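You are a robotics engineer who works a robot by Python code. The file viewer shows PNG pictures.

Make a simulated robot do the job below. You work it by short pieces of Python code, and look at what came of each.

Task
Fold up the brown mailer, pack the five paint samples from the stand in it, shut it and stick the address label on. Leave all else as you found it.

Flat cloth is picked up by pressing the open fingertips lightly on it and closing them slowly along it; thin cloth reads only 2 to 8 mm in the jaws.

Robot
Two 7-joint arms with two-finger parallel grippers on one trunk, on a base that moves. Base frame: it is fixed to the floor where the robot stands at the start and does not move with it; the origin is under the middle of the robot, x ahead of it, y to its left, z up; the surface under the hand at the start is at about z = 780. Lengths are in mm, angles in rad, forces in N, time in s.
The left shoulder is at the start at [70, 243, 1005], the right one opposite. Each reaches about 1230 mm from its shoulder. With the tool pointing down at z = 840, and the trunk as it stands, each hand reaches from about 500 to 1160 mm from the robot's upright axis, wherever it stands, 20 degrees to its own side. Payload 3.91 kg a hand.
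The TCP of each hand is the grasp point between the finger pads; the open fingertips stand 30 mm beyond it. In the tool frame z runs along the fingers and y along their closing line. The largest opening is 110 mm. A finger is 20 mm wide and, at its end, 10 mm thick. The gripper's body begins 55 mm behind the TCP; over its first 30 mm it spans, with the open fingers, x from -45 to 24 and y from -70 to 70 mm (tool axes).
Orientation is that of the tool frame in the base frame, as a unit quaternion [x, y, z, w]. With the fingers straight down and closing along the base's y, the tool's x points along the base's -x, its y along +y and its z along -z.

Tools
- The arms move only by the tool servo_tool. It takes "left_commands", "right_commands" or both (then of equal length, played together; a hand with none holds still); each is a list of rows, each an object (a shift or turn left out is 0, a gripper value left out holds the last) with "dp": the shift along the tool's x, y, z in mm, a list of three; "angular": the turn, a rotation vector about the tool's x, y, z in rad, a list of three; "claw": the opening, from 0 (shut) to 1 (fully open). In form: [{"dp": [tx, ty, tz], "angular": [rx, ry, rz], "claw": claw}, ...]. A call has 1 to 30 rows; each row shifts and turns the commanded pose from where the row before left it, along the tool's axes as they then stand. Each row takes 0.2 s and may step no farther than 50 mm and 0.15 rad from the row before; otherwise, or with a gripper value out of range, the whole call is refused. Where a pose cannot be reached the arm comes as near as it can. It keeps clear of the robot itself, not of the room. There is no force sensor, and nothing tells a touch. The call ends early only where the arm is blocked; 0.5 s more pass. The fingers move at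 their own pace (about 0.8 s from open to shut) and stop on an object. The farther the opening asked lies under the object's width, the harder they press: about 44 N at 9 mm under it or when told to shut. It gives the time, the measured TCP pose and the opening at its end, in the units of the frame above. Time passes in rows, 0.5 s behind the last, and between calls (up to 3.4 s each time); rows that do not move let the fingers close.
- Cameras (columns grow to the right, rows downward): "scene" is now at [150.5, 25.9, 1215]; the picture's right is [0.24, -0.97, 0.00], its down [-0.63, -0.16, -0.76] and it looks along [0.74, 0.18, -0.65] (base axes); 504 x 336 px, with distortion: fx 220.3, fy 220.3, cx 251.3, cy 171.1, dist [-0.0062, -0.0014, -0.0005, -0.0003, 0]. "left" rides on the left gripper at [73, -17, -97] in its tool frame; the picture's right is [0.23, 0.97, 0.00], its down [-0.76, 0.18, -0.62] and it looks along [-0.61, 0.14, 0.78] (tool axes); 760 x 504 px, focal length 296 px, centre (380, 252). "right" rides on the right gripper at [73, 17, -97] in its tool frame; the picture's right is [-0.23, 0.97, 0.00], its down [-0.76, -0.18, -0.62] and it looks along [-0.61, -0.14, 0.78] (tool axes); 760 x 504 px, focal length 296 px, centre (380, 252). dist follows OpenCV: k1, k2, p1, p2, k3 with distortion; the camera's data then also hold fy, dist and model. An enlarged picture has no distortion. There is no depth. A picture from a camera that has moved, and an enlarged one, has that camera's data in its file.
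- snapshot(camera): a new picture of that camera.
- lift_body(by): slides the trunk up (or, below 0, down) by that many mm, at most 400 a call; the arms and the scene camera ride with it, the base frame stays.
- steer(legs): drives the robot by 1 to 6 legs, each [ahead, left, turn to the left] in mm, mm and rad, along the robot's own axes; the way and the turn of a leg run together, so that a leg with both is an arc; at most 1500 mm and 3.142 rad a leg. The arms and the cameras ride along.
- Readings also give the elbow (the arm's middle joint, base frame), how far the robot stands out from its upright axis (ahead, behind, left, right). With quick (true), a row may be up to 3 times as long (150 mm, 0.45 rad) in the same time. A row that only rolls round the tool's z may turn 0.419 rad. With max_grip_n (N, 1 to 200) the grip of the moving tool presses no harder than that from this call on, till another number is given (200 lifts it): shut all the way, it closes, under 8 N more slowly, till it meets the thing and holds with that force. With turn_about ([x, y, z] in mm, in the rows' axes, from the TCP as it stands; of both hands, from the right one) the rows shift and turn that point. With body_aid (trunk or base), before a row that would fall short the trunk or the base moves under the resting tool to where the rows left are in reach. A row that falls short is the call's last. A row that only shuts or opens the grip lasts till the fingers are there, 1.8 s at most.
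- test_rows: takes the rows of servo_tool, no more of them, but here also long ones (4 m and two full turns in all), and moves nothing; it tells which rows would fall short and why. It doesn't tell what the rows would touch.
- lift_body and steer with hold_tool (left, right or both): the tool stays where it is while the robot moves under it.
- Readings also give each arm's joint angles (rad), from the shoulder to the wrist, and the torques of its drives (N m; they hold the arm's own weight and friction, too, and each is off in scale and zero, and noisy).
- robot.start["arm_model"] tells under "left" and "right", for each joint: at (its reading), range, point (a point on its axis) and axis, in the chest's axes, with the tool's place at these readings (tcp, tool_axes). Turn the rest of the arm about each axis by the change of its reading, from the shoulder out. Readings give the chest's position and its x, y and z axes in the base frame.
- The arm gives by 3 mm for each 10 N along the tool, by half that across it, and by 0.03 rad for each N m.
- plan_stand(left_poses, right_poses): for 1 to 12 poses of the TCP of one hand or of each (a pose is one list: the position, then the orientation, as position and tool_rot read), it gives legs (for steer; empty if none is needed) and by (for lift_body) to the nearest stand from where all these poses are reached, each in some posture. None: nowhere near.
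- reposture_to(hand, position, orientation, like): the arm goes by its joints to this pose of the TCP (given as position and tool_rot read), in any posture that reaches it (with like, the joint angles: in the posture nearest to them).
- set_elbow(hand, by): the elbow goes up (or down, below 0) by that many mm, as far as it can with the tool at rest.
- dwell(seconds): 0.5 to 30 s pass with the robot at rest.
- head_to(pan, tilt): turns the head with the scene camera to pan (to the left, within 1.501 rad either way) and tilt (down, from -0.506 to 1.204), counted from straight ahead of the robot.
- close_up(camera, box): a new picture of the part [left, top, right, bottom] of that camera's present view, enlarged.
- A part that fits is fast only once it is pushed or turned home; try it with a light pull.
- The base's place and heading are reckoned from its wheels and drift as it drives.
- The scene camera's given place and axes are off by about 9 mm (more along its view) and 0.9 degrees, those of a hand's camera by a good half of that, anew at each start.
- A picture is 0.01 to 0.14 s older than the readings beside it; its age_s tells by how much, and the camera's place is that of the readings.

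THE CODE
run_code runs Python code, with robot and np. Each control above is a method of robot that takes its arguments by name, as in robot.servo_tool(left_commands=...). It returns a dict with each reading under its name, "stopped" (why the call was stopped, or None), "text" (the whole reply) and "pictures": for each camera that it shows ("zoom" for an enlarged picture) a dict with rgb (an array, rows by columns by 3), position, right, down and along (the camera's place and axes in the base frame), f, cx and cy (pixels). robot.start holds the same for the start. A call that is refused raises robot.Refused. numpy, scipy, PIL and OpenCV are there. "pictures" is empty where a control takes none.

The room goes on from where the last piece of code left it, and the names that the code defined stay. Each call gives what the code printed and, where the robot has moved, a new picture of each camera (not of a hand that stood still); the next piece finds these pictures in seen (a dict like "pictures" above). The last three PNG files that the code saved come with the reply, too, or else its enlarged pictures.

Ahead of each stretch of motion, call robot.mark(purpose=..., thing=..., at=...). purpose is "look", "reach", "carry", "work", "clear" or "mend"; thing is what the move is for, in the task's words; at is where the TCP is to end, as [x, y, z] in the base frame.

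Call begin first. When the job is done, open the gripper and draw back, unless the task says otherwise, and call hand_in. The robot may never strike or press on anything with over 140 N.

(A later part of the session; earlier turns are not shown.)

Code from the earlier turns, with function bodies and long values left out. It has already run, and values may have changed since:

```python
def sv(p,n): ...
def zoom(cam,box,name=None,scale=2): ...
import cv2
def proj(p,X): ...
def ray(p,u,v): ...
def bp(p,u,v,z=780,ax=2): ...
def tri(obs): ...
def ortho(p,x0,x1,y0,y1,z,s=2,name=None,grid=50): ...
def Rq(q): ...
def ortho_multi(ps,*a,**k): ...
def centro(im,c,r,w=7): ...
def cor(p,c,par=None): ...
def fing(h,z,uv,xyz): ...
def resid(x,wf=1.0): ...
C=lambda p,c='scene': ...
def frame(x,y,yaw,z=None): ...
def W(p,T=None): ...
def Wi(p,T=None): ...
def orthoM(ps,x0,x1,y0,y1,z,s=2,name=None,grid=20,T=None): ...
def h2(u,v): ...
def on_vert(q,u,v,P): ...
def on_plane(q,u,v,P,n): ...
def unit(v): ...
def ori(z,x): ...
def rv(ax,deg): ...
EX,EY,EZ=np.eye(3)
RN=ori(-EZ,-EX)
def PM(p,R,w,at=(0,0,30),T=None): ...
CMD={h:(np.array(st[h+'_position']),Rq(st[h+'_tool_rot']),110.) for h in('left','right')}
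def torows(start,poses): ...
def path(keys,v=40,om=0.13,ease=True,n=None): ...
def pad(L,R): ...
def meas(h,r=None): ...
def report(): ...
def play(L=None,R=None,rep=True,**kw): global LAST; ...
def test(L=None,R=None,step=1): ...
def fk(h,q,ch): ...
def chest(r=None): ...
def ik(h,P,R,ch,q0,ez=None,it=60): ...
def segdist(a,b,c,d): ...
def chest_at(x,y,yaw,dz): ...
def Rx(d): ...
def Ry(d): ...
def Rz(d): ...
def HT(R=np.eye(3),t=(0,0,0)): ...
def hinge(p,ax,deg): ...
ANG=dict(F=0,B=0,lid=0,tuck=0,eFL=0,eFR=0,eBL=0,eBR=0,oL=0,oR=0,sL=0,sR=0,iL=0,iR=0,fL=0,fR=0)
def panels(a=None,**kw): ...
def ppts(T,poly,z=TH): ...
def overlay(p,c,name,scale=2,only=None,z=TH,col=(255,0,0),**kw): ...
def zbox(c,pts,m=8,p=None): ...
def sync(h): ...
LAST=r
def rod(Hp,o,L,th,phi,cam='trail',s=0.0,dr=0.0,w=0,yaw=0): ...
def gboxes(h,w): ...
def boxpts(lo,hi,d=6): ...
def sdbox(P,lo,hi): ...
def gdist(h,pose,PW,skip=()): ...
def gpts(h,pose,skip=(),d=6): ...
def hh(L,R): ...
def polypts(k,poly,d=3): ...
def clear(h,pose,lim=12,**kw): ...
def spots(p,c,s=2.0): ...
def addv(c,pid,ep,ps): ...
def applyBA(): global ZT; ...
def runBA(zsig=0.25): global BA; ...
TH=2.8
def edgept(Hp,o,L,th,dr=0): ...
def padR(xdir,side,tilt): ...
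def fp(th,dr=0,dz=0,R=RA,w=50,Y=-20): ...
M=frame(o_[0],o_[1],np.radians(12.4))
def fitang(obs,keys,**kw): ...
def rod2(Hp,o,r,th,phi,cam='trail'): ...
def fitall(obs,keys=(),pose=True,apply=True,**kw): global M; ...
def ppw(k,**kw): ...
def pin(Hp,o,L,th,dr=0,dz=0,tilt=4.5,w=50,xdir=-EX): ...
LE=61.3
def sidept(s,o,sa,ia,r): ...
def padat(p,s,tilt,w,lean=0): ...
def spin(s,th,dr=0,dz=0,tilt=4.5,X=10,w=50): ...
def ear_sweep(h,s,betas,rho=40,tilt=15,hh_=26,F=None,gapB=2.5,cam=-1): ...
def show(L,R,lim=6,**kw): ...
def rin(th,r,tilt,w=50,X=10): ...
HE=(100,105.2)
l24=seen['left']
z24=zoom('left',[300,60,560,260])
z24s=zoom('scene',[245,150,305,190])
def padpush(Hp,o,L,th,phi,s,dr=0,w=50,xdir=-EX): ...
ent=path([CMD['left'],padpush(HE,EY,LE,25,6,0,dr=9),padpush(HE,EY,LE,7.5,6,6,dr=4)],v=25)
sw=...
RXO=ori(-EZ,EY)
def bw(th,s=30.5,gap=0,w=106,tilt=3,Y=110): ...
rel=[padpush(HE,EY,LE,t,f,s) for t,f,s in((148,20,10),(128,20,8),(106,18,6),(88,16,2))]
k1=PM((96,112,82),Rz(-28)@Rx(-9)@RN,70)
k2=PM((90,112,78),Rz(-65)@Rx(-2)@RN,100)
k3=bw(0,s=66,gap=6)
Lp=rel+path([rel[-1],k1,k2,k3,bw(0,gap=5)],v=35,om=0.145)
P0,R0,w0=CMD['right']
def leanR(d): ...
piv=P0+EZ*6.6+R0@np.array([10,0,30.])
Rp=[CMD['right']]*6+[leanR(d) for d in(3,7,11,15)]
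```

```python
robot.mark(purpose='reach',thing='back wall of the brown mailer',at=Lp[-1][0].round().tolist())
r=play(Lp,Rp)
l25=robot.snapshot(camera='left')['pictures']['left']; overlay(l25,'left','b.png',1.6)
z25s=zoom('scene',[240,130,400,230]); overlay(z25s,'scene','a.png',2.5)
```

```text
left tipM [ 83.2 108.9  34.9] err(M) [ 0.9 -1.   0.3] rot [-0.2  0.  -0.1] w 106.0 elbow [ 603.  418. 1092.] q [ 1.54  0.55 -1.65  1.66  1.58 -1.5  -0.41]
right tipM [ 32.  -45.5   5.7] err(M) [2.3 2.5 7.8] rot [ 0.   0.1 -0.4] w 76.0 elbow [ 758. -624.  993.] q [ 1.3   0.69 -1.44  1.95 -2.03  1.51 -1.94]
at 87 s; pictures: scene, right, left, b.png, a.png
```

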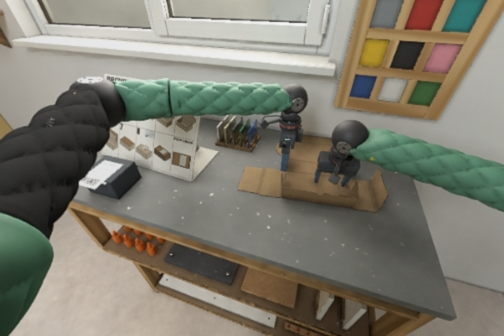

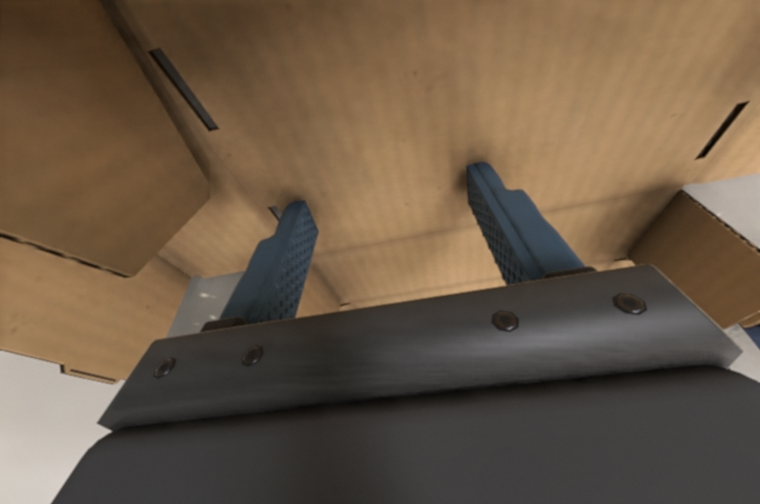

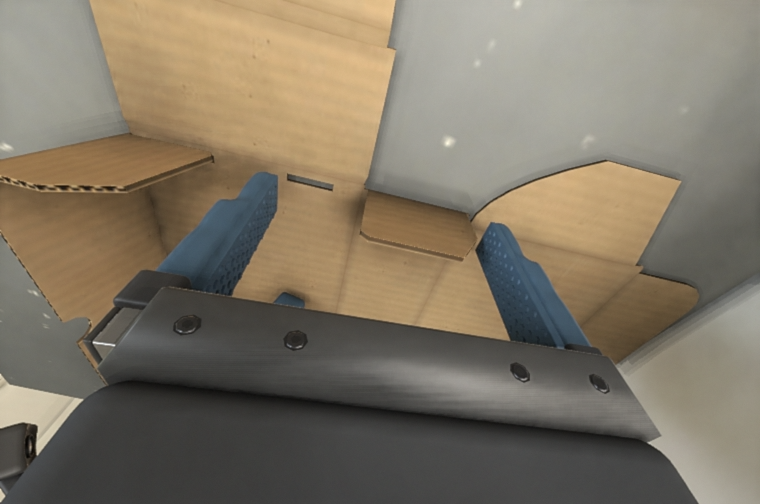

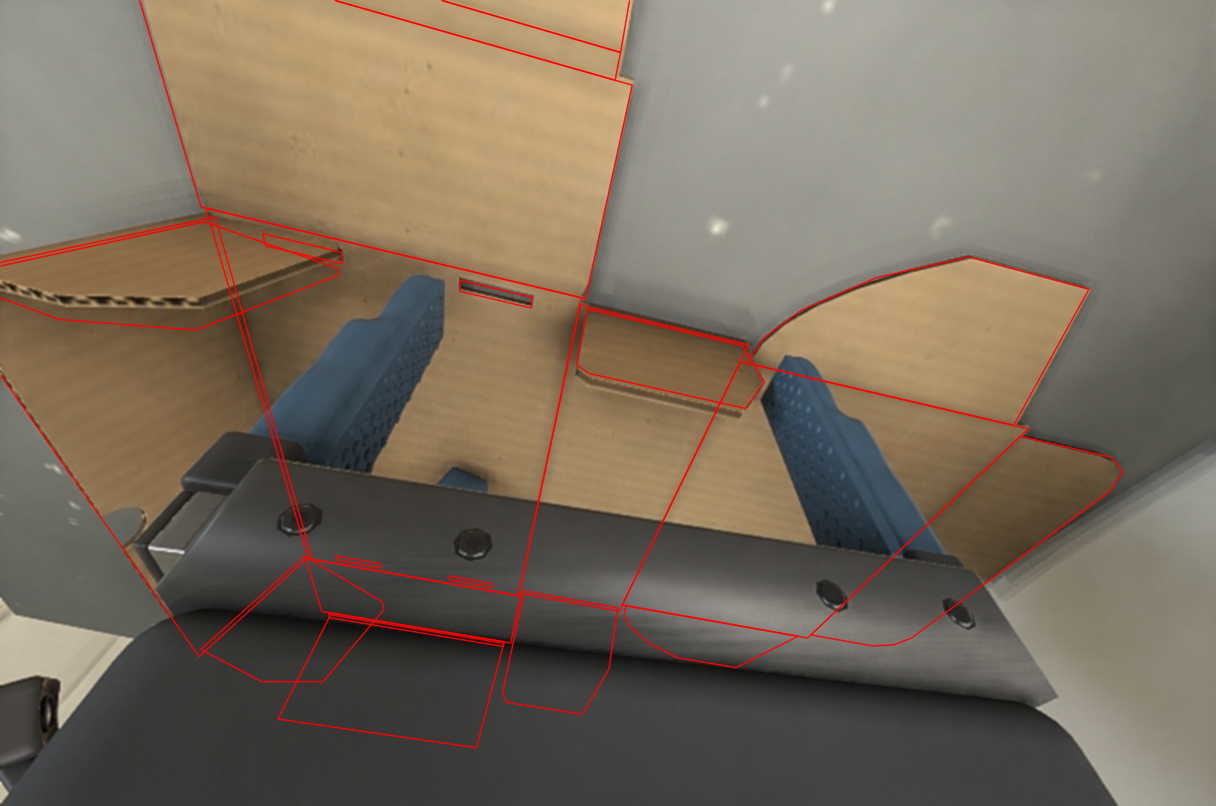

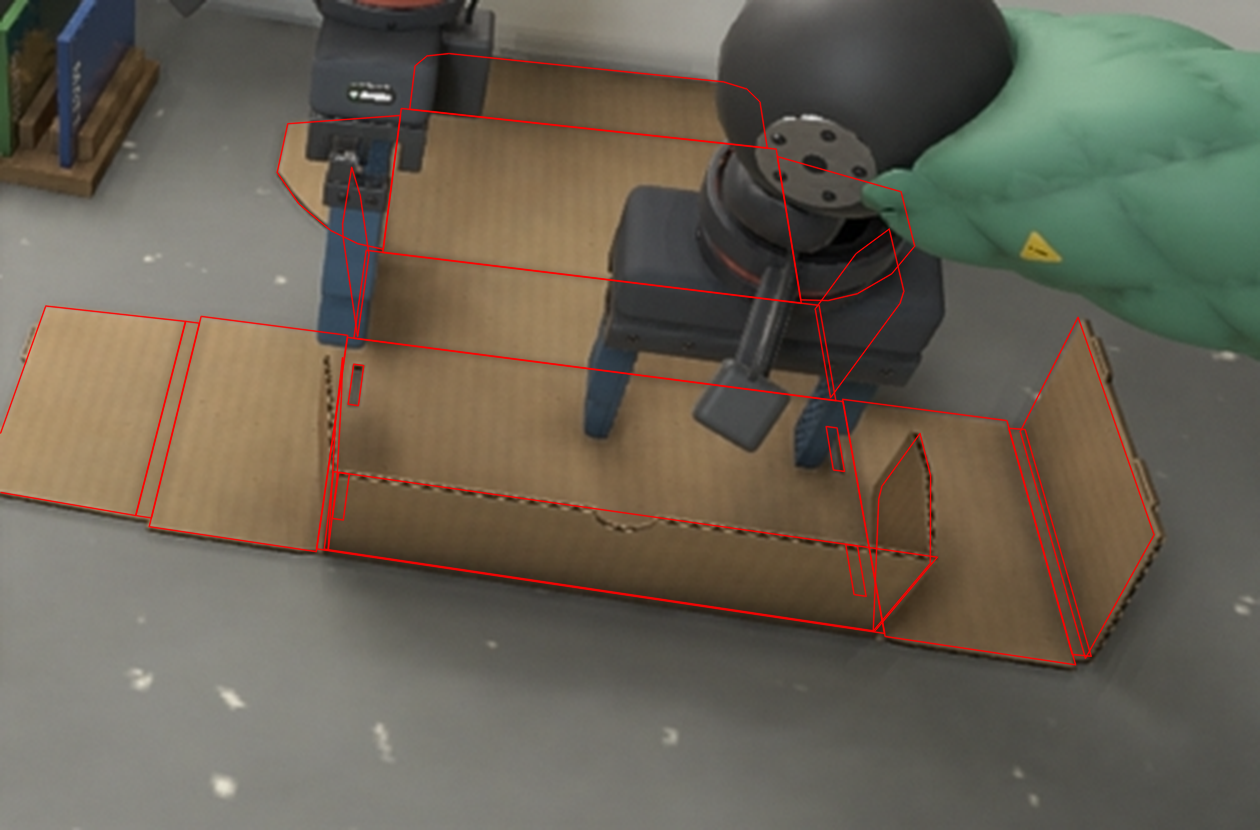

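```python
ANG['eBL']=81; ANG['eFL']=79
Lp=[bw(0,gap=0,Y=111.5)]+[bw(t,gap=-0.3,Y=111.5) for t in(4,11,19,28,37,46,55,63,69,72)]
robot.mark(purpose='work',thing='back wall of the brown mailer',at=Lp[-1][0].round().tolist())
r=play(Lp,None)
l26=robot.snapshot(camera='left')['pictures']['left']; overlay(l26,'left','b.png',1.6,B=72)
z26s=zoom('scene',[230,70,410,230]); overlay(z26s,'scene','a.png',2.5,B=72)
```

```text
left tipM [  5.1 110.4  79. ] err(M) [ 0.1 -1.   5.1] rot [-0.1 -1.6 -0.1] w 106.6 elbow [ 578.  449. 1110.] q [ 1.6   0.62 -1.63  1.88  1.59 -1.52 -0.26]
right tipM [ 30.4 -45.5   4.3] err(M) [0.8 2.5 6.4] rot [-0.   0.2  0.3] w 76.0 elbow [ 757. -620.  991.] q [ 1.31  0.69 -1.44  1.95 -2.02  1.51 -1.96]
at 89 s; pictures: scene, left, b.png, a.png
```

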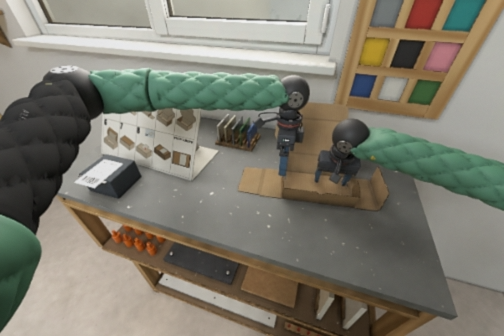

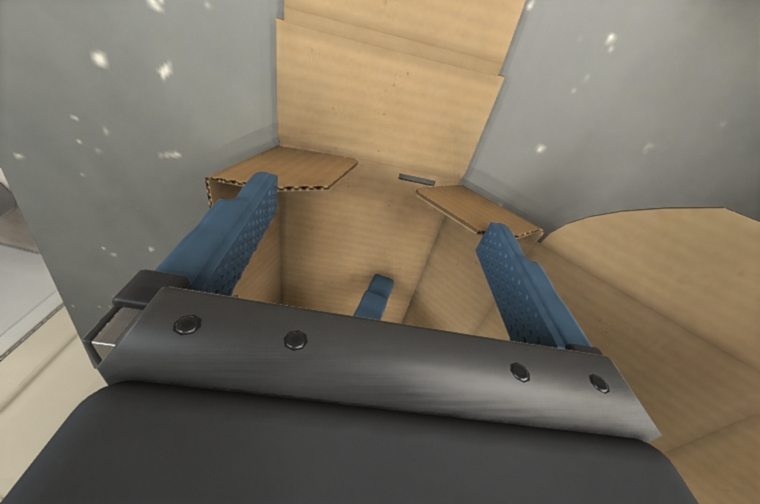

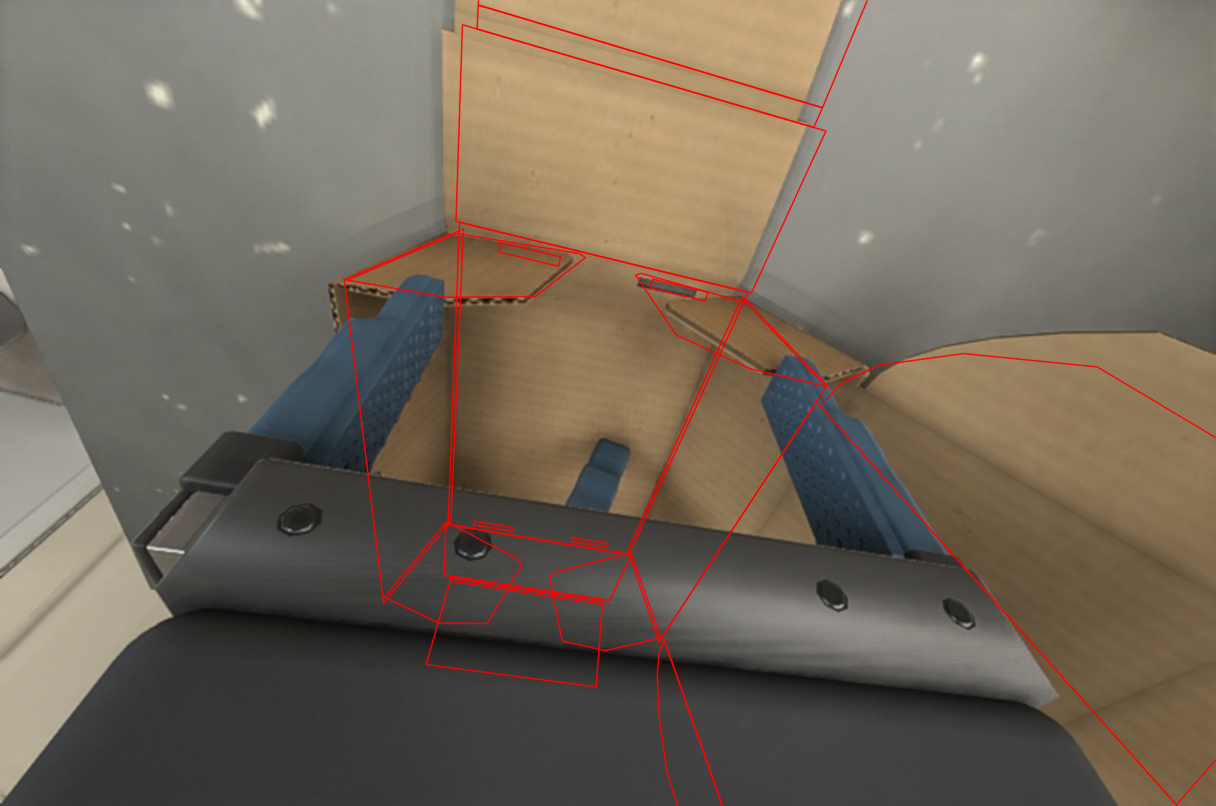

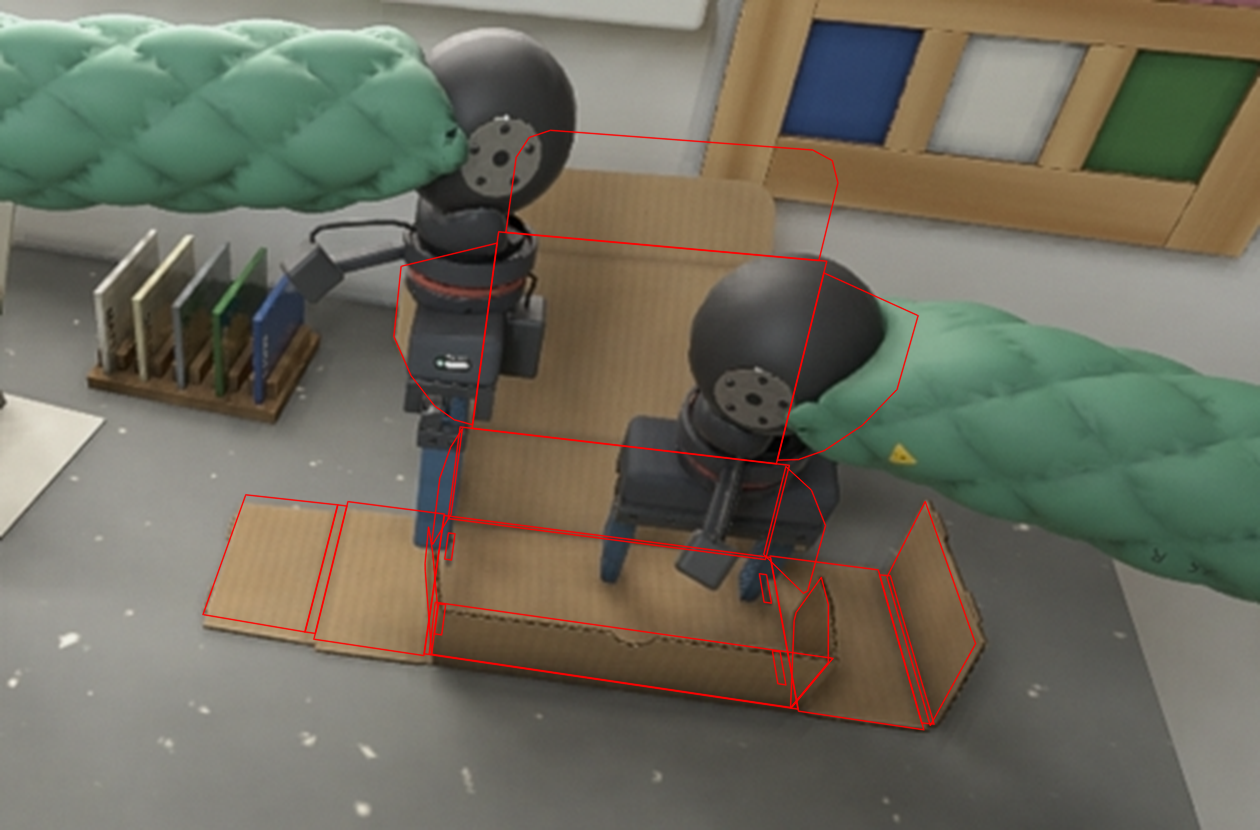

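```python
ob=[(l26,'left','oL',(68,176,TH),(811,128),1.6),(l26,'left','oL',(-68,176,TH),(442,30),1.6),(l26,'left','base',(21.5,101.3,TH),(640,281),1.6),(l26,'left','base',(48.5,101.3,TH),(696,294),1.6),
(l26,'left','eBL',(117,166.5,1.4),(667,305),1.6),(l26,'left','B',(133.5,105.5,1.4),(868,369),1.6),(l26,'left','F',(-133.5,105.5,1.4),(332,286),1.6),(l26,'left','fL',(190,155.5,TH),(1160,332),1.6),(l26,'left','eFL',(-117,166.5,1.4),(526,300),1.6),
(z26s,'scene','iL',(-61,248.5,TH),(204,624),2.5),(z26s,'scene','oR',(-68,-176,TH),(924,727),2.5),(z26s,'scene','F',(-133.5,-105.5,1.4),(831,661),2.5),(z26s,'scene','tuck',(320,-87,TH),(768,187),2.5)]
fitall(ob,['B','lid','F','eBL','eFL'],B=60,lid=-10)
overlay(l26,'left','b.png',1.6); overlay(z26s,'scene','a.png',2.5); report()
P_,R_,w_=meas('left'); print(Wi(P_+R_@np.array([0,w_/2,30])),Wi(P_+R_@np.array([0,-w_/2,30])), LAST['left_joint torques'])
```

```text
shift [-1.01  0.11  1.89] {'B': 65.2, 'lid': -25.1, 'F': 73.2, 'eBL': 70.6, 'eFL': 82.4} res [ -0.   -2.9   0.   -0.6   0.8  -0.5   0.9  -1.2  13.1   0.8 -10.9   2.4   0.2  -1.2  -4.5   0.3  -0.8   0.   -0.8   0.7   0.1  -2.1   2.8  -2.6   0.8   0.5]
M [878.2 -79.1] 16.24
left tipM [  9.7 110.1  79. ] err(M) [ 0.  -1.   5.1] rot [-0.1 -1.6 -0.1] w 106.6 elbow [ 578.  449. 1110.] q [ 1.6   0.62 -1.63  1.88  1.59 -1.52 -0.26]
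right tipM [ 29.9 -46.6   4.3] err(M) [0.9 2.5 6.4] rot [-0.   0.2  0.3] w 76.0 elbow [ 757. -620.  991.] q [ 1.31  0.69 -1.44  1.95 -2.02  1.51 -1.96]
[ 62.96855342 108.19201694  77.7092681 ] [-43.53373761 111.94240174  80.30861788] [53.59, -0.02, 5.03, 1.76, 1.27, 0.06, 0.15]
at 89 s; pictures: b.png, a.png
```

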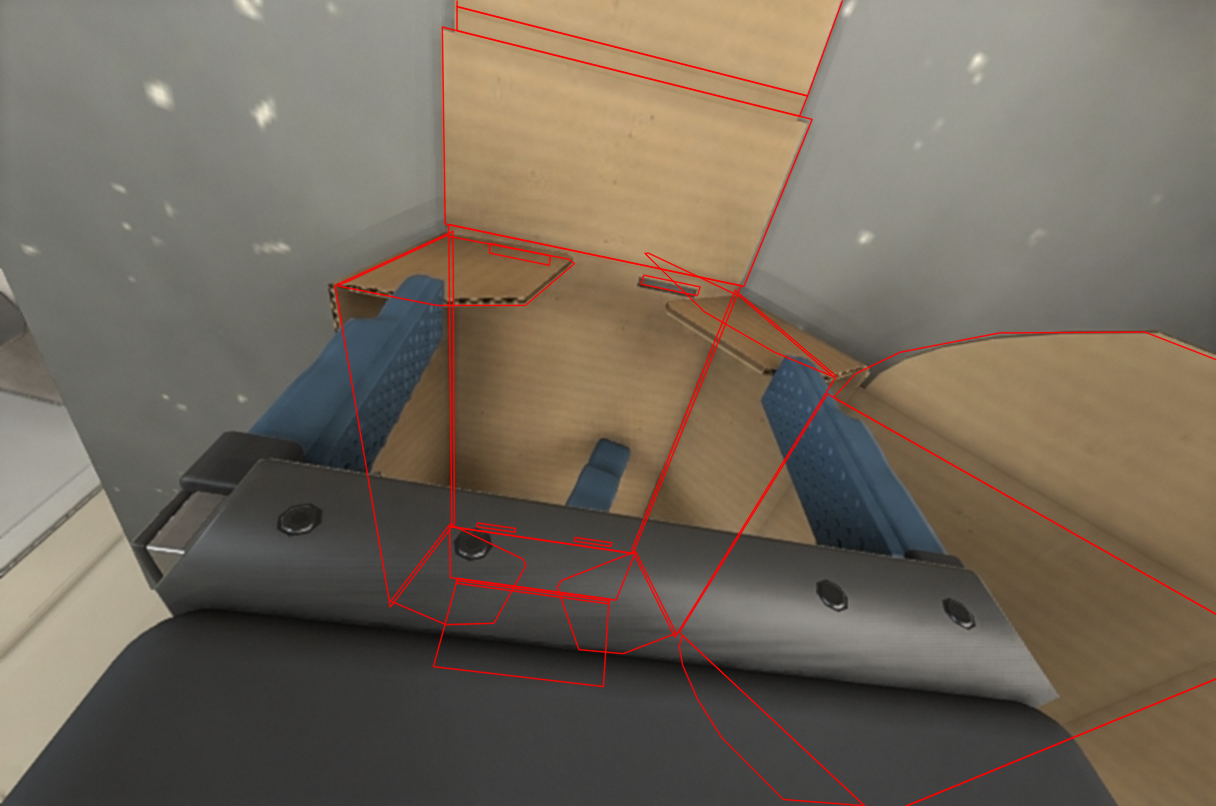

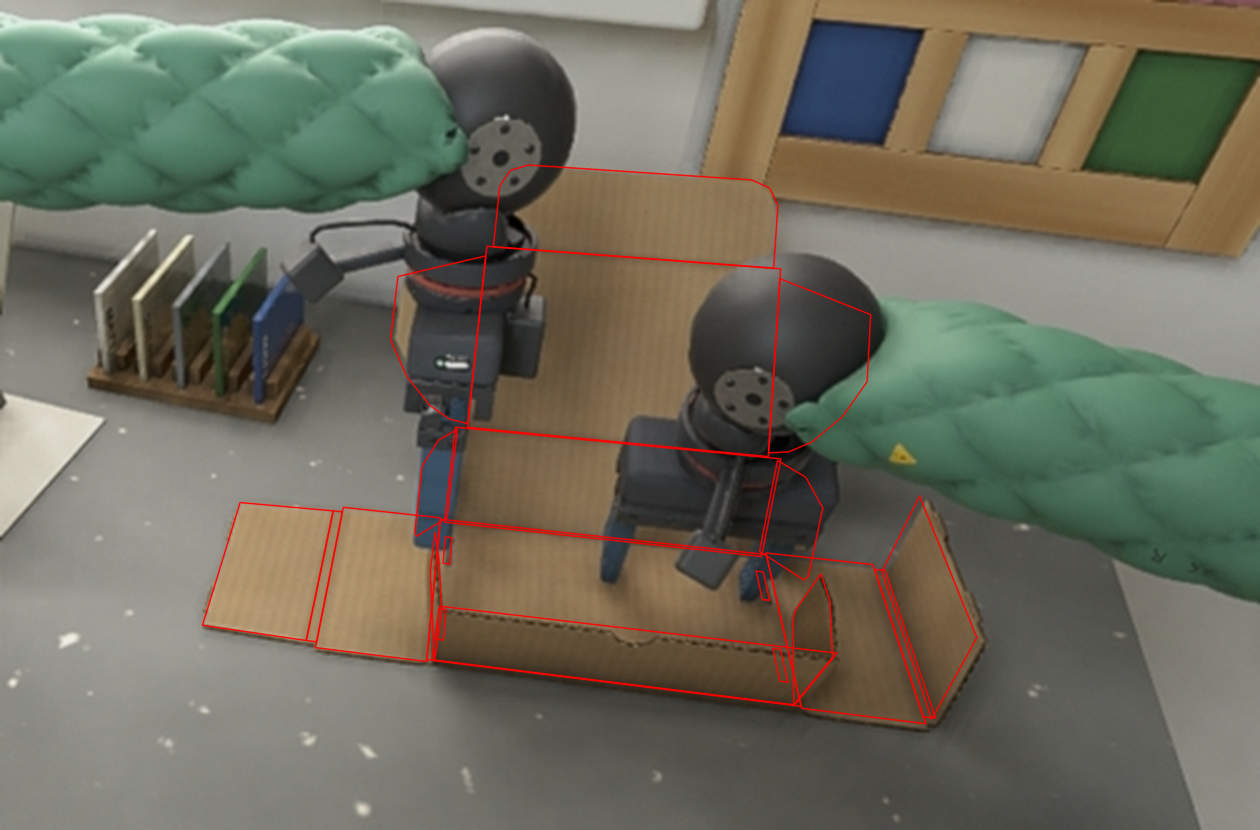

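```python
ob[4]=(l26,'left','eBL',(73,166.5,1.4),(667,305),1.6); ob.append((l26,'left','eBL',(117,166.5,1.4),(765,372),1.6)); ob.append((z26s,'scene','iR',(-61,-248.5,0),(984,642),2.5))
fitall(ob,['B','lid','F','eBL','eFL','iR'],B=52,lid=-5,eBL=80)
overlay(l26,'left','b.png',1.6); z27=zoom('left',[400,170,580,280],'a.png',1)
P_,R_,w_=meas('left'); k=Wi(P_+R_@np.array([0,w_/2,30])); print(k,clear('left',(P_,R_,w_)))
t=np.radians(ANG['B']); d=k-[66.5,0,1.4]; print('h,s',d@[np.cos(t),0,np.sin(t)],d@[-np.sin(t),0,np.cos(t)])
```

```text
shift [-0.94 -0.63 -0.45] {'B': 45.9, 'lid': -2.1, 'F': 73.4, 'eBL': 82.7, 'eFL': 82.0, 'iR': 84.7} res [-0.2 -1.5  0.5 -0.3  0.5  0.2  0.5 -0.3  0.2  0.5  0.3 -0.2  0.3 -1.2 -0.9 -0.2 -0.7  0.  -0.4 -0.   0.8 -0.3  3.1 -1.4  1.   0.6 -0.3 -0.7  0.  -0.2]
M [877.5 -80. ] 15.79
[ 63.0573195  109.31756521  77.7092681 ] {'eFL': (7.8, 'f-'), 'eBL': (-0.5, 'f+')}
h,s 52.4035244830034 55.57721716717407
at 89 s; pictures: b.png, a.png
```

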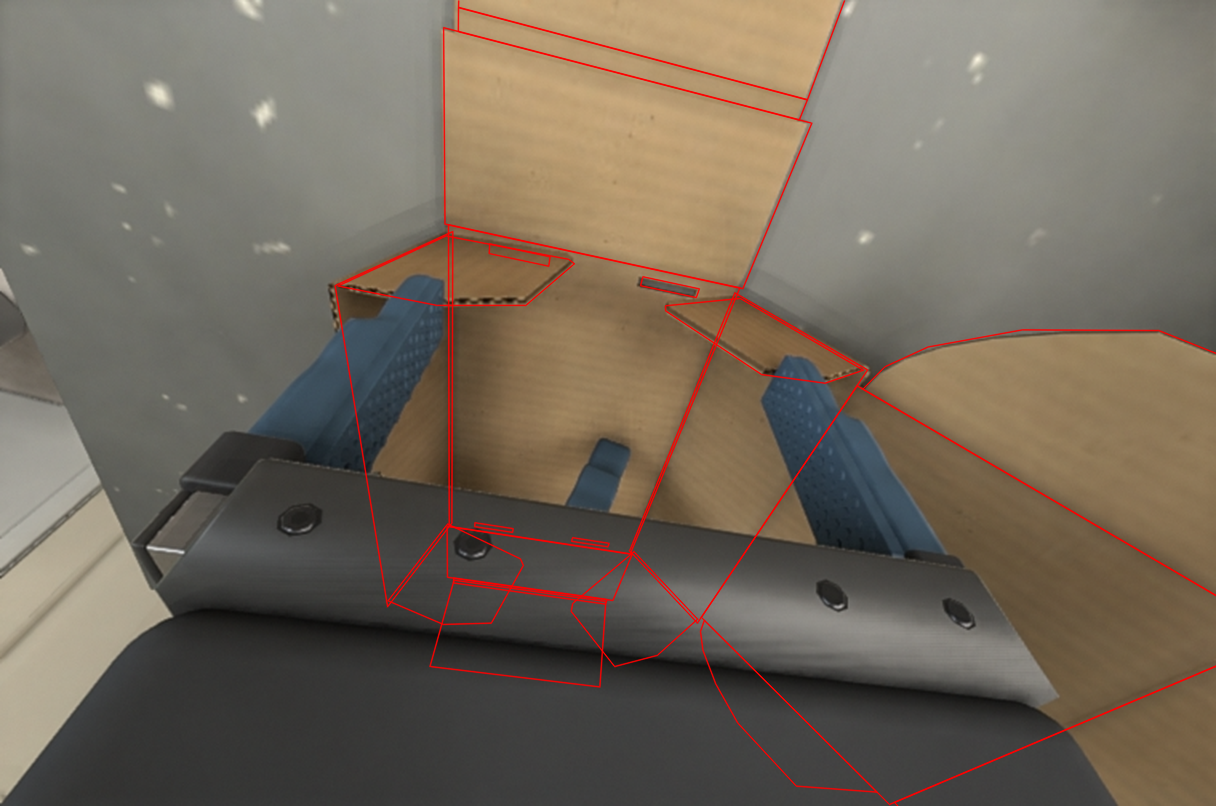

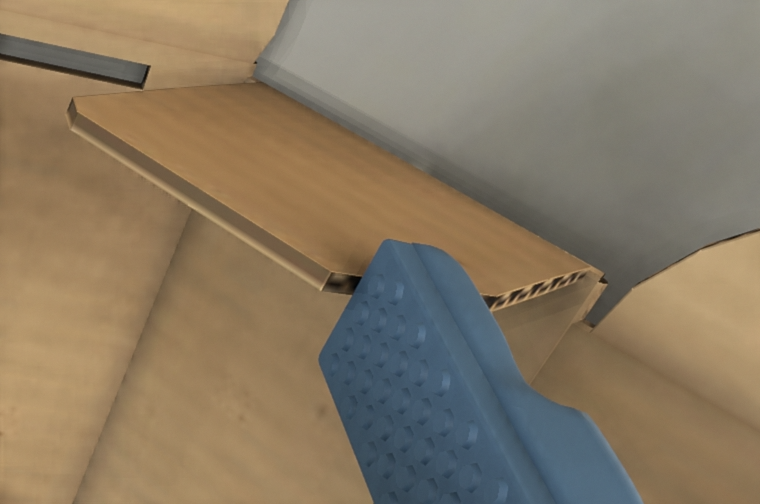

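```python
def bw2(th,w,tilt,pr=3,Y=111):
    t=np.radians(th); b=np.array([np.cos(t),0,np.sin(t)]); n=np.array([-np.sin(t),0,np.cos(t)])
    h,s,d=(52.4,55.6,0) if th<=62 else (56.1,48.5,8)
    v=h*b+s*n; v=v*(1-pr/np.linalg.norm(v))
    return PM(np.array([66.5,Y,TH/2])+v,Ry(tilt)@RXO,w,at=(0,w/2+d,30))
Lp=[bw2(t,w,ti,pr) for t,w,ti,pr in((48,103,3.3,4.2),(52,96,3.6,3.7),(56,88,3.9,3.4),(60,80,4.2,3.2),(64,72,4.5,3),(68,65,4.5,3),(71,60,4.5,3),(73,57,4.5,3))]
for p,t in zip(Lp,(48,52,56,60,64,68,71,73)): print(t,Wi(p[0]+30*p[1][:,2]).round(1),clear('left',(p[0]+EZ*3,p[1],p[2]),B=t,lim=8))
r=play(Lp,None)
l28=robot.snapshot(camera='left')['pictures']['left']; overlay(l28,'left','b.png',1.6,B=73)
```

```text
48 [  9.2 111.   76.3] {'eBL': (-1.5, 'f+')}
52 [  7.6 111.   76.3] {'eBL': (-1.2, 'f+')}
56 [  6.6 111.   75.6] {'eBL': (-1.0, 'f+')}
60 [  5.6 111.   74.4] {'eBL': (-1.2, 'f+')}
64 [  4.4 111.   73.6] {'eBL': (-0.9, 'f+')}
68 [  3.1 111.   71.9] {'eFL': (7.6, 'f-'), 'eBL': (-0.8, 'f+')}
71 [  2.1 111.   70.4] {'eFL': (6.2, 'f-'), 'eBL': (-1.0, 'f+')}
73 [  1.3 111.   69.3] {'eFL': (5.1, 'f-'), 'eBL': (-1.1, 'f+')}
left tipM [  0.1 112.1  74.6] err(M) [-1.6  1.1  5.2] rot [-0.1 -0.7 -0. ] w 57.1 elbow [ 577.  448. 1106.] q [ 1.58  0.62 -1.62  1.88  1.62 -1.53 -0.24]
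right tipM [ 31.3 -45.7   4.3] err(M) [1.  2.5 6.4] rot [-0.   0.2  0.2] w 76.0 elbow [ 757. -620.  991.] q [ 1.31  0.69 -1.44  1.95 -2.02  1.51 -1.95]
at 91 s; pictures: scene, left, b.png
```

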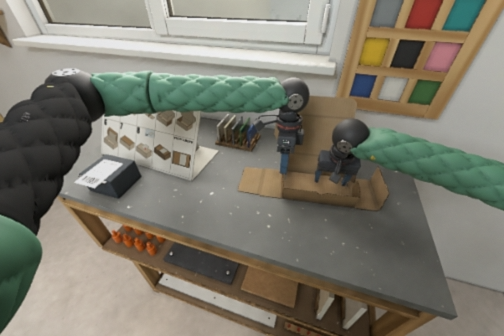

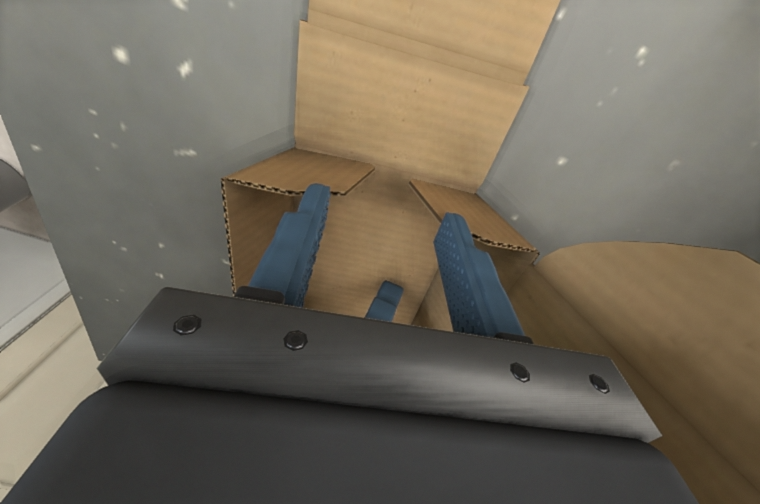

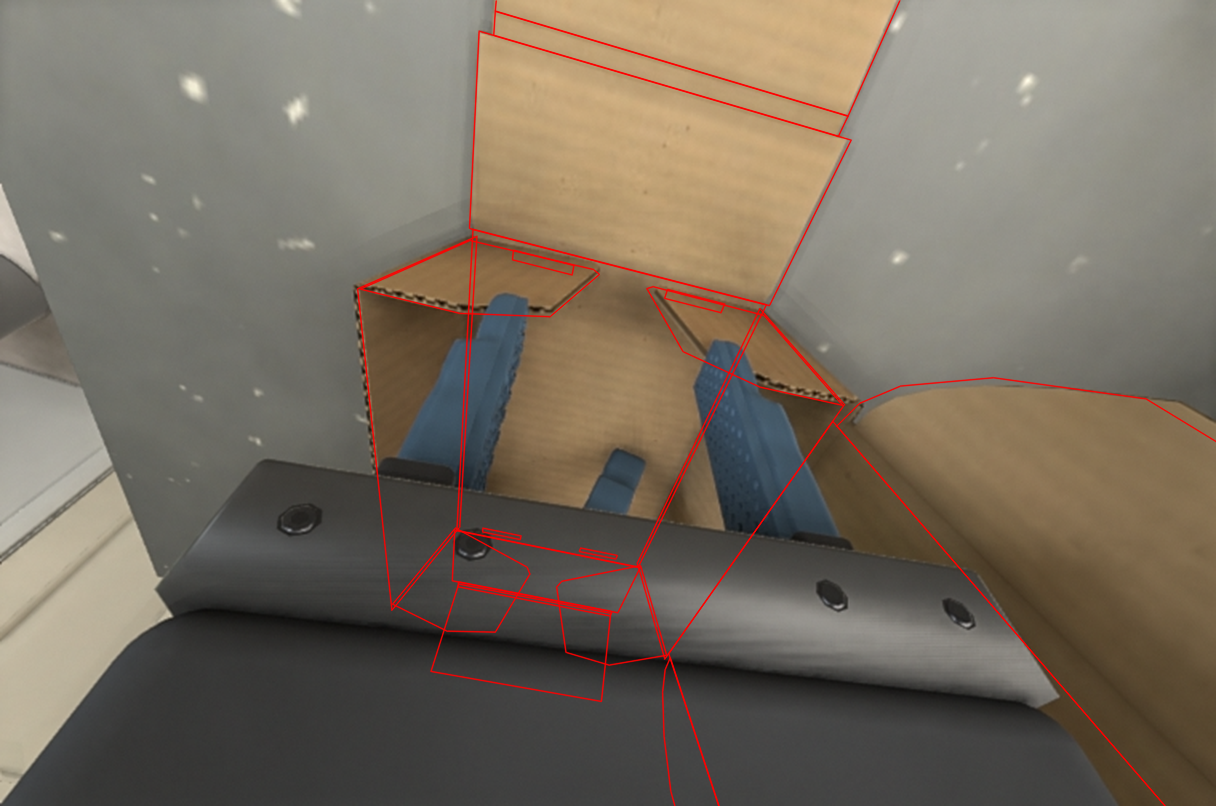

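```python
z28=zoom('left',[380,160,560,280],'a.png',1)
ob=[(l28,'left','oL',(68,176,TH),(848,141),1.6),(l28,'left','oL',(-68,176,TH),(480,33),1.6),(l28,'left','eBL',(73,166.5,1.4),(656,291),1.6),(l28,'left','B',(133.5,105.5,1.4),(861,404),1.6),(l28,'left','F',(-133.5,105.5,1.4),(357,288),1.6),(l28,'left','fL',(190,155.5,TH),(1177,402),1.6),(l28,'left','eFL',(-117,166.5,1.4),(551,312),1.6),(l28,'left','eFL',(-73,166.5,1.4),(598,273),1.6),(l28,'left','eBL',(130,142,1.4),(757,381),1.6)]
fitall(ob,['B','lid','F','eBL','eFL'],B=66,pose=False)
P_,R_,w_=meas('left'); t=np.radians(ANG['B'])
for dd in(0,8):
    k=Wi(P_+R_@np.array([0,w_/2+dd,30])); d=k-[66.5,0,1.4]; print(k,'h,s',d@[np.cos(t),0,np.sin(t)],d@[-np.sin(t),0,np.cos(t)])
print(Wi(P_+R_@np.array([0,-w_/2-8,30])),clear('left',(P_,R_,w_)),LAST['left_joint torques'])
z28s=zoom('scene',[255,120,345,195]); overlay(z28s,'scene','c.png',2)
```

```text
shift [0. 0. 0.] {'B': 70.3, 'lid': -10.2, 'F': 74.0, 'eBL': 83.2, 'eFL': 83.0} res [ 0.7  0.  -0.4 -0.2 -1.8 -0.6 -2.4  0.2  0.1 -0.5 -0.1 -0.6 -0.1  0.6  0.3 -0.5  4.8  2. ]
M [877.5 -80. ] 15.79
[ 28.58301913 112.06853582  72.68230317] h,s 54.327460451249046 59.72764205174856
[ 36.5655981  112.06677093  72.15463863] h,s 56.52171024421032 52.034446049353654
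[-36.37521724 112.08289758  76.97617341] {'eFL': (6.7, 'f-'), 'eBL': (0.8, 'f+')} [58.24, 0.89, 8.41, -0.19, 0.11, 0.4, 0.09]
at 91 s; pictures: a.png, c.png
```

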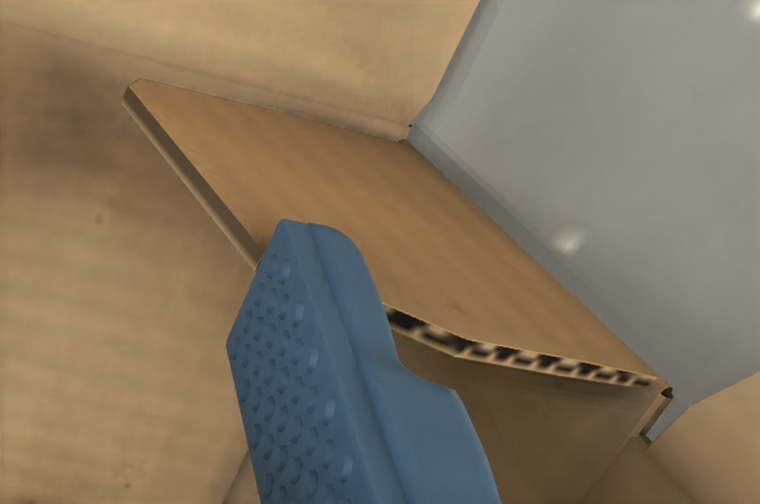

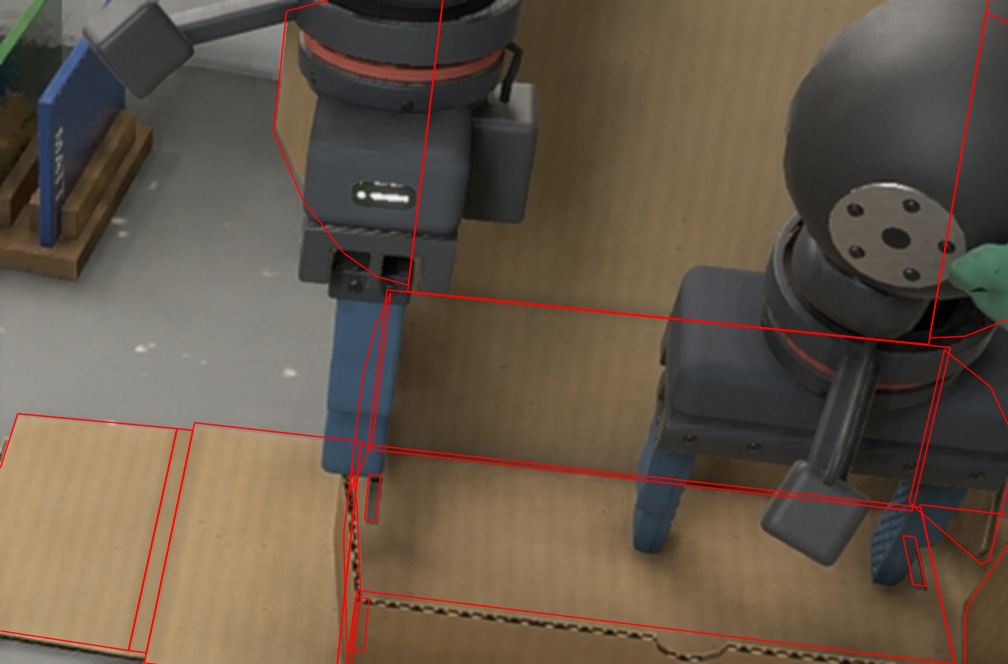

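```python
def two(tb,tf,prb=3.5,prf=2.5,Y=111):
    t=np.radians(tb); vb=56.5*np.array([np.cos(t),0,np.sin(t)])+52*np.array([-np.sin(t),0,np.cos(t)]); vb*=1-prb/np.linalg.norm(vb)
    t=np.radians(tf); vf=57.6*np.array([-np.cos(t),0,np.sin(t)])+49.1*np.array([np.sin(t),0,np.cos(t)]); vf*=1-prf/np.linalg.norm(vf)
    a=np.array([66.5,Y,1.4])+vb; b=np.array([-66.5,Y,1.4])+vf; d=a-b
    return PM((a+b)/2,Ry(-np.degrees(np.arctan2(d[2],d[0])))@RXO,np.linalg.norm(d)-16)
Lp=[two(71.5,73,4.2,-2.5),two(73,73,3.8,2),two(75,75),two(77.5,77.5),two(80,80),two(82.5,82.5),two(85,85),two(86.5,86.5)]
for p in Lp: print(Wi(p[0]+30*p[1][:,2]).round(1),round(p[2],1),np.degrees(np.arcsin(p[1][2,1])).round(1))
print(clear('left',Lp[-1],B=88,F=88,lid=0,lim=15))
robot.mark(purpose='work',thing='front and back walls of the brown mailer',at=Lp[-1][0].round().tolist())
r=play(Lp,None)
l29=robot.snapshot(camera='left')['pictures']['left']; overlay(l29,'left','b.png',1.6,B=86.5,F=86.5)
z29s=zoom('scene',[230,70,410,230]); overlay(z29s,'scene','a.png',2.5,B=86.5,F=86.5)
```

```text
[  0.7 111.   70.4] 56.4 -4.3
[ -1.1 111.   68.1] 56.1 -1.4
[ -1.3 111.   66.9] 51.6 -1.0
[ -1.2 111.   65.4] 45.9 -1.2
[ -1.2 111.   63.8] 40.4 -1.4
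[ -1.2 111.   62.1] 35.1 -1.7
[ -1.1 111.   60.2] 29.8 -2.0
[ -1.1 111.   59.1] 26.8 -2.2
{'lid': (12.8, 'body'), 'eFL': (-1.4, 'f-'), 'eBL': (-2.0, 'f+'), 'fL': (12.8, 'body')}
left tipM [ -1.9 111.7  65.6] err(M) [-0.8  0.9  6.5] rot [-0.4 -0.2  0.2] w 26.3 elbow [ 577.  446. 1101.] q [ 1.57  0.62 -1.63  1.9   1.58 -1.52 -0.22]
right tipM [ 31.3 -45.7   4.3] err(M) [1.  2.5 6.4] rot [-0.   0.2  0.2] w 76.0 elbow [ 756. -621.  991.] q [ 1.31  0.69 -1.44  1.95 -2.02  1.51 -1.96]
at 94 s; pictures: scene, left, b.png, a.png
```

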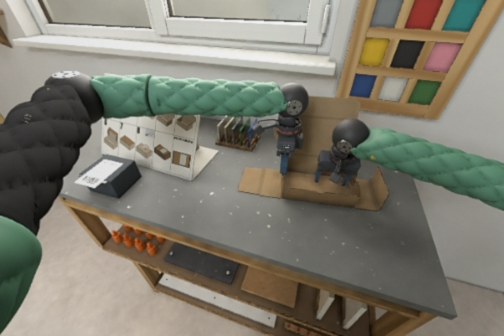

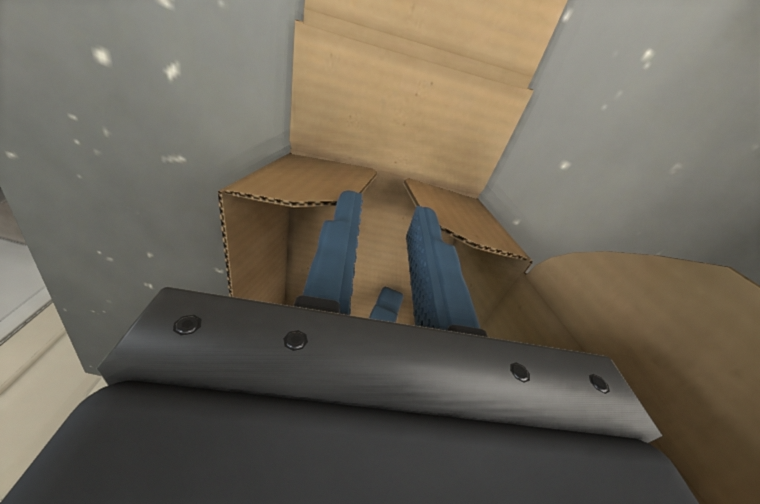

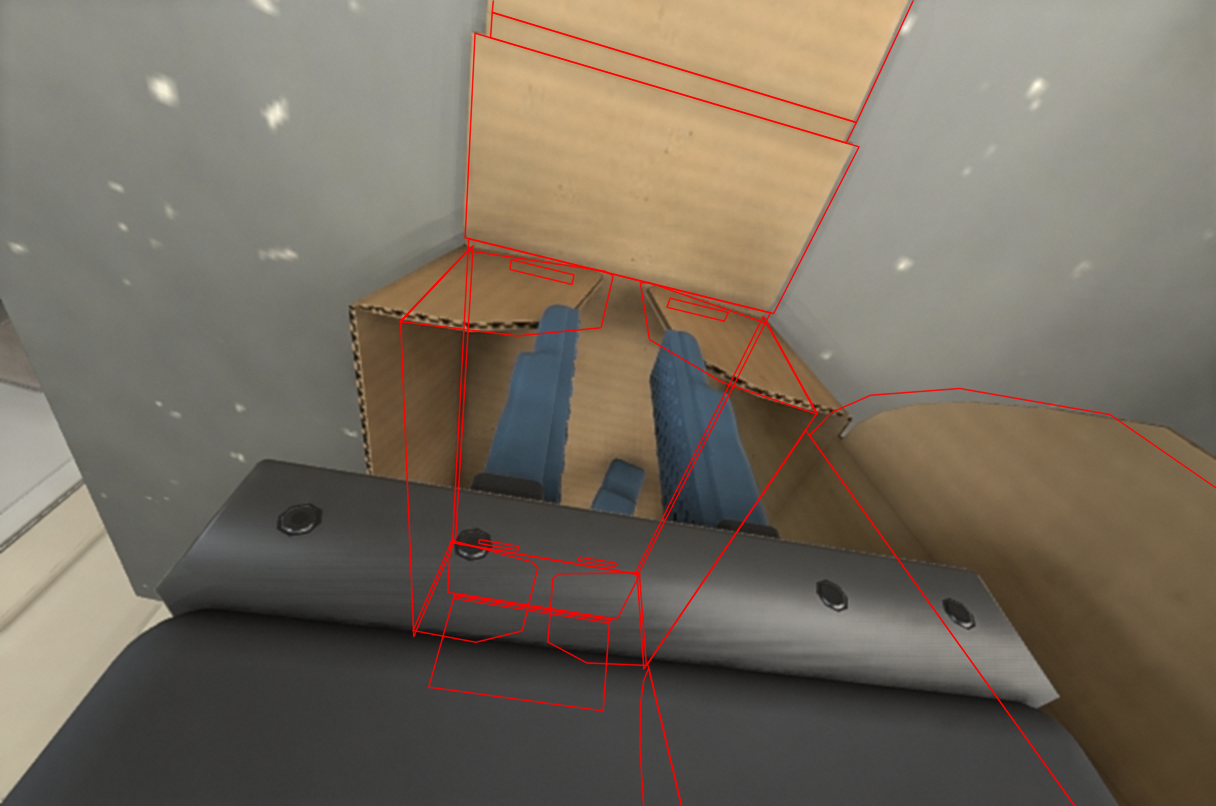

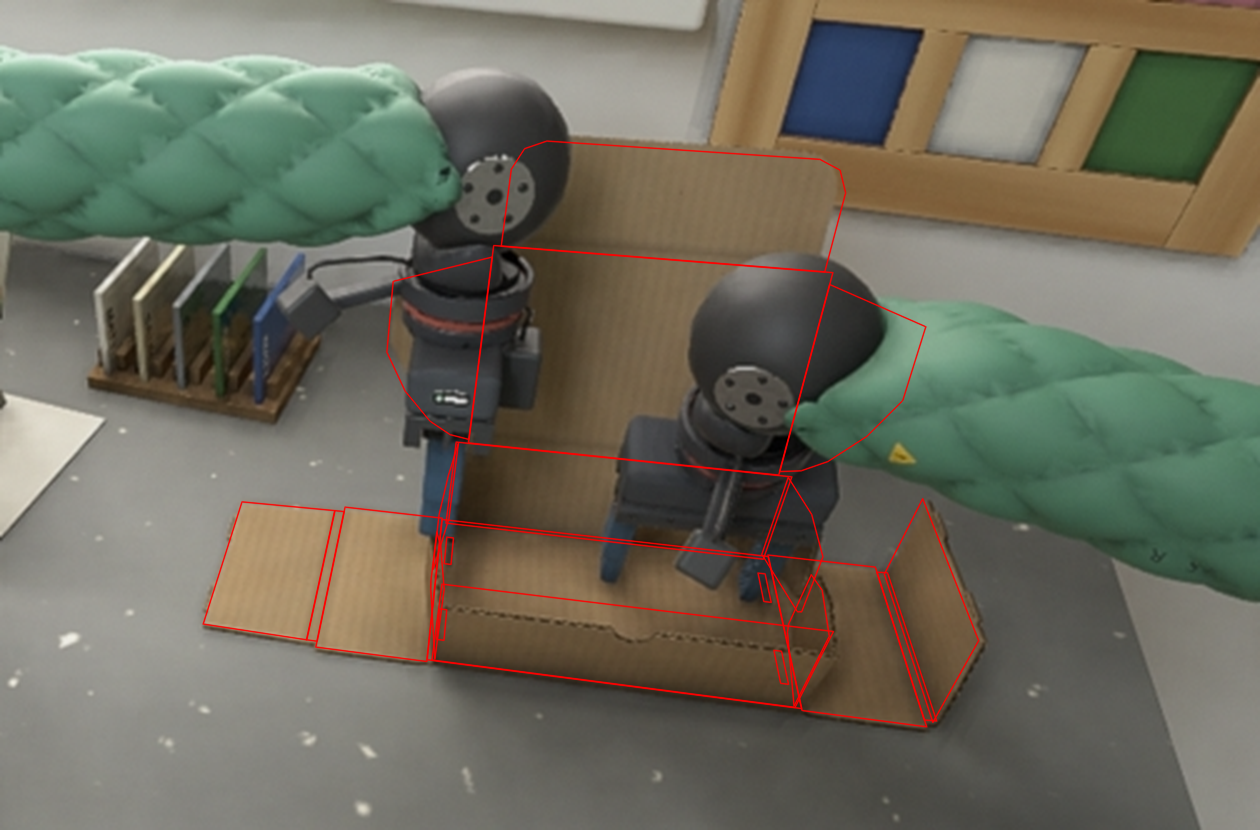

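```python
print(LAST['left_joint torques'])
ob=[(l29,'left','oL',(68,176,TH),(856,146),1.6),(l29,'left','oL',(-68,176,TH),(475,34),1.6),(l29,'left','eBL',(73,166.5,1.4),(649,290),1.6),(l29,'left','B',(133.5,105.5,1.4),(849,416),1.6),(l29,'left','F',(-133.5,105.5,1.4),(352,308),1.6),(l29,'left','fL',(190,155.5,TH),(1170,428),1.6),(l29,'left','eFL',(-73,166.5,1.4),(602,277),1.6),
(z29s,'scene','F',(-133.5,-105.5,1.4),(836,656),2.5),(z29s,'scene','F',(-133.5,105.5,1.4),(441,607),2.5),(z29s,'scene','tuck',(325,0,TH),(690,143),2.5)]
fitall(ob[:-1],['B','lid','F','eBL','eFL'],B=77,pose=False)
r29=robot.snapshot(camera='right')['pictures']['right']; overlay(r29,'right','b.png',1.6); overlay(z29s,'scene','a.png',2.5); zoom('left',[320,160,480,270],'c.png',1)
def overlap(pose,k,**kw):
    P=(ppw(k,**kw)-pose[0])@pose[1]; m=(np.abs(P[:,0])<10)&(P[:,2]<30)&(P[:,2]>-45)
    T,poly=panels(**kw)[k]; a=np.array(poly,float); g=np.stack(np.meshgrid(np.arange(-135,135,1.),np.arange(-170,170,1.)),-1).reshape(-1,2)
    mask=np.zeros((340,270),np.uint8); cv2.fillPoly(mask,[np.round(a+[135,170]).astype(np.int32)],1); g=g[mask.ravel()>0]
    P=(W(np.c_[g,np.full(len(g),1.4)]@T[:3,:3].T+T[:3,3])-pose[0])@pose[1]
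    return int(((np.abs(P[:,0])<9)&(P[:,2]<29)&(P[:,2]>-45)).sum())
for phi in(30,35,40,45,50):
    best=[]
    for x in range(4,28,2):
        for z in range(14,48,2):
            zc=z+85*np.cos(np.radians(phi))-24*np.sin(np.radians(phi))
            if zc<77 or zc>81: continue
            p=PM((x,-105.3,z),Ry(-phi)@RN,3); a,b=overlap(p,'eFR',eFR=90),overlap(p,'eBR',eBR=90); best.append((min(a,b),a,b,x,z))
    print(phi,sorted(best)[-2:])
```

```text
[56.31, 0.38, 6.65, -0.44, -0.43, 0.75, 0.07]
shift [0. 0. 0.] {'B': 76.9, 'lid': -7.5, 'F': 74.4, 'eBL': 82.7, 'eFL': 81.0} res [ 0.6  0.6 -0.1  0.2  0.2  0.1 -0.1  0.3  0.3 -1.  -0.  -1.   0.2  0.   0.2  0.1 -1.1 -0.1]
M [877.5 -80. ] 15.79
30 [(80, 160, 80, 10, 16), (99, 99, 113, 12, 16)]
35 [(86, 86, 129, 14, 22), (90, 134, 90, 12, 22)]
40 [(72, 72, 85, 14, 30), (93, 104, 93, 14, 28)]
45 [(61, 106, 61, 14, 34), (73, 73, 97, 16, 34)]
50 [(29, 61, 29, 14, 42), (38, 38, 58, 16, 42)]
at 94 s; pictures: b.png, a.png, c.png
```

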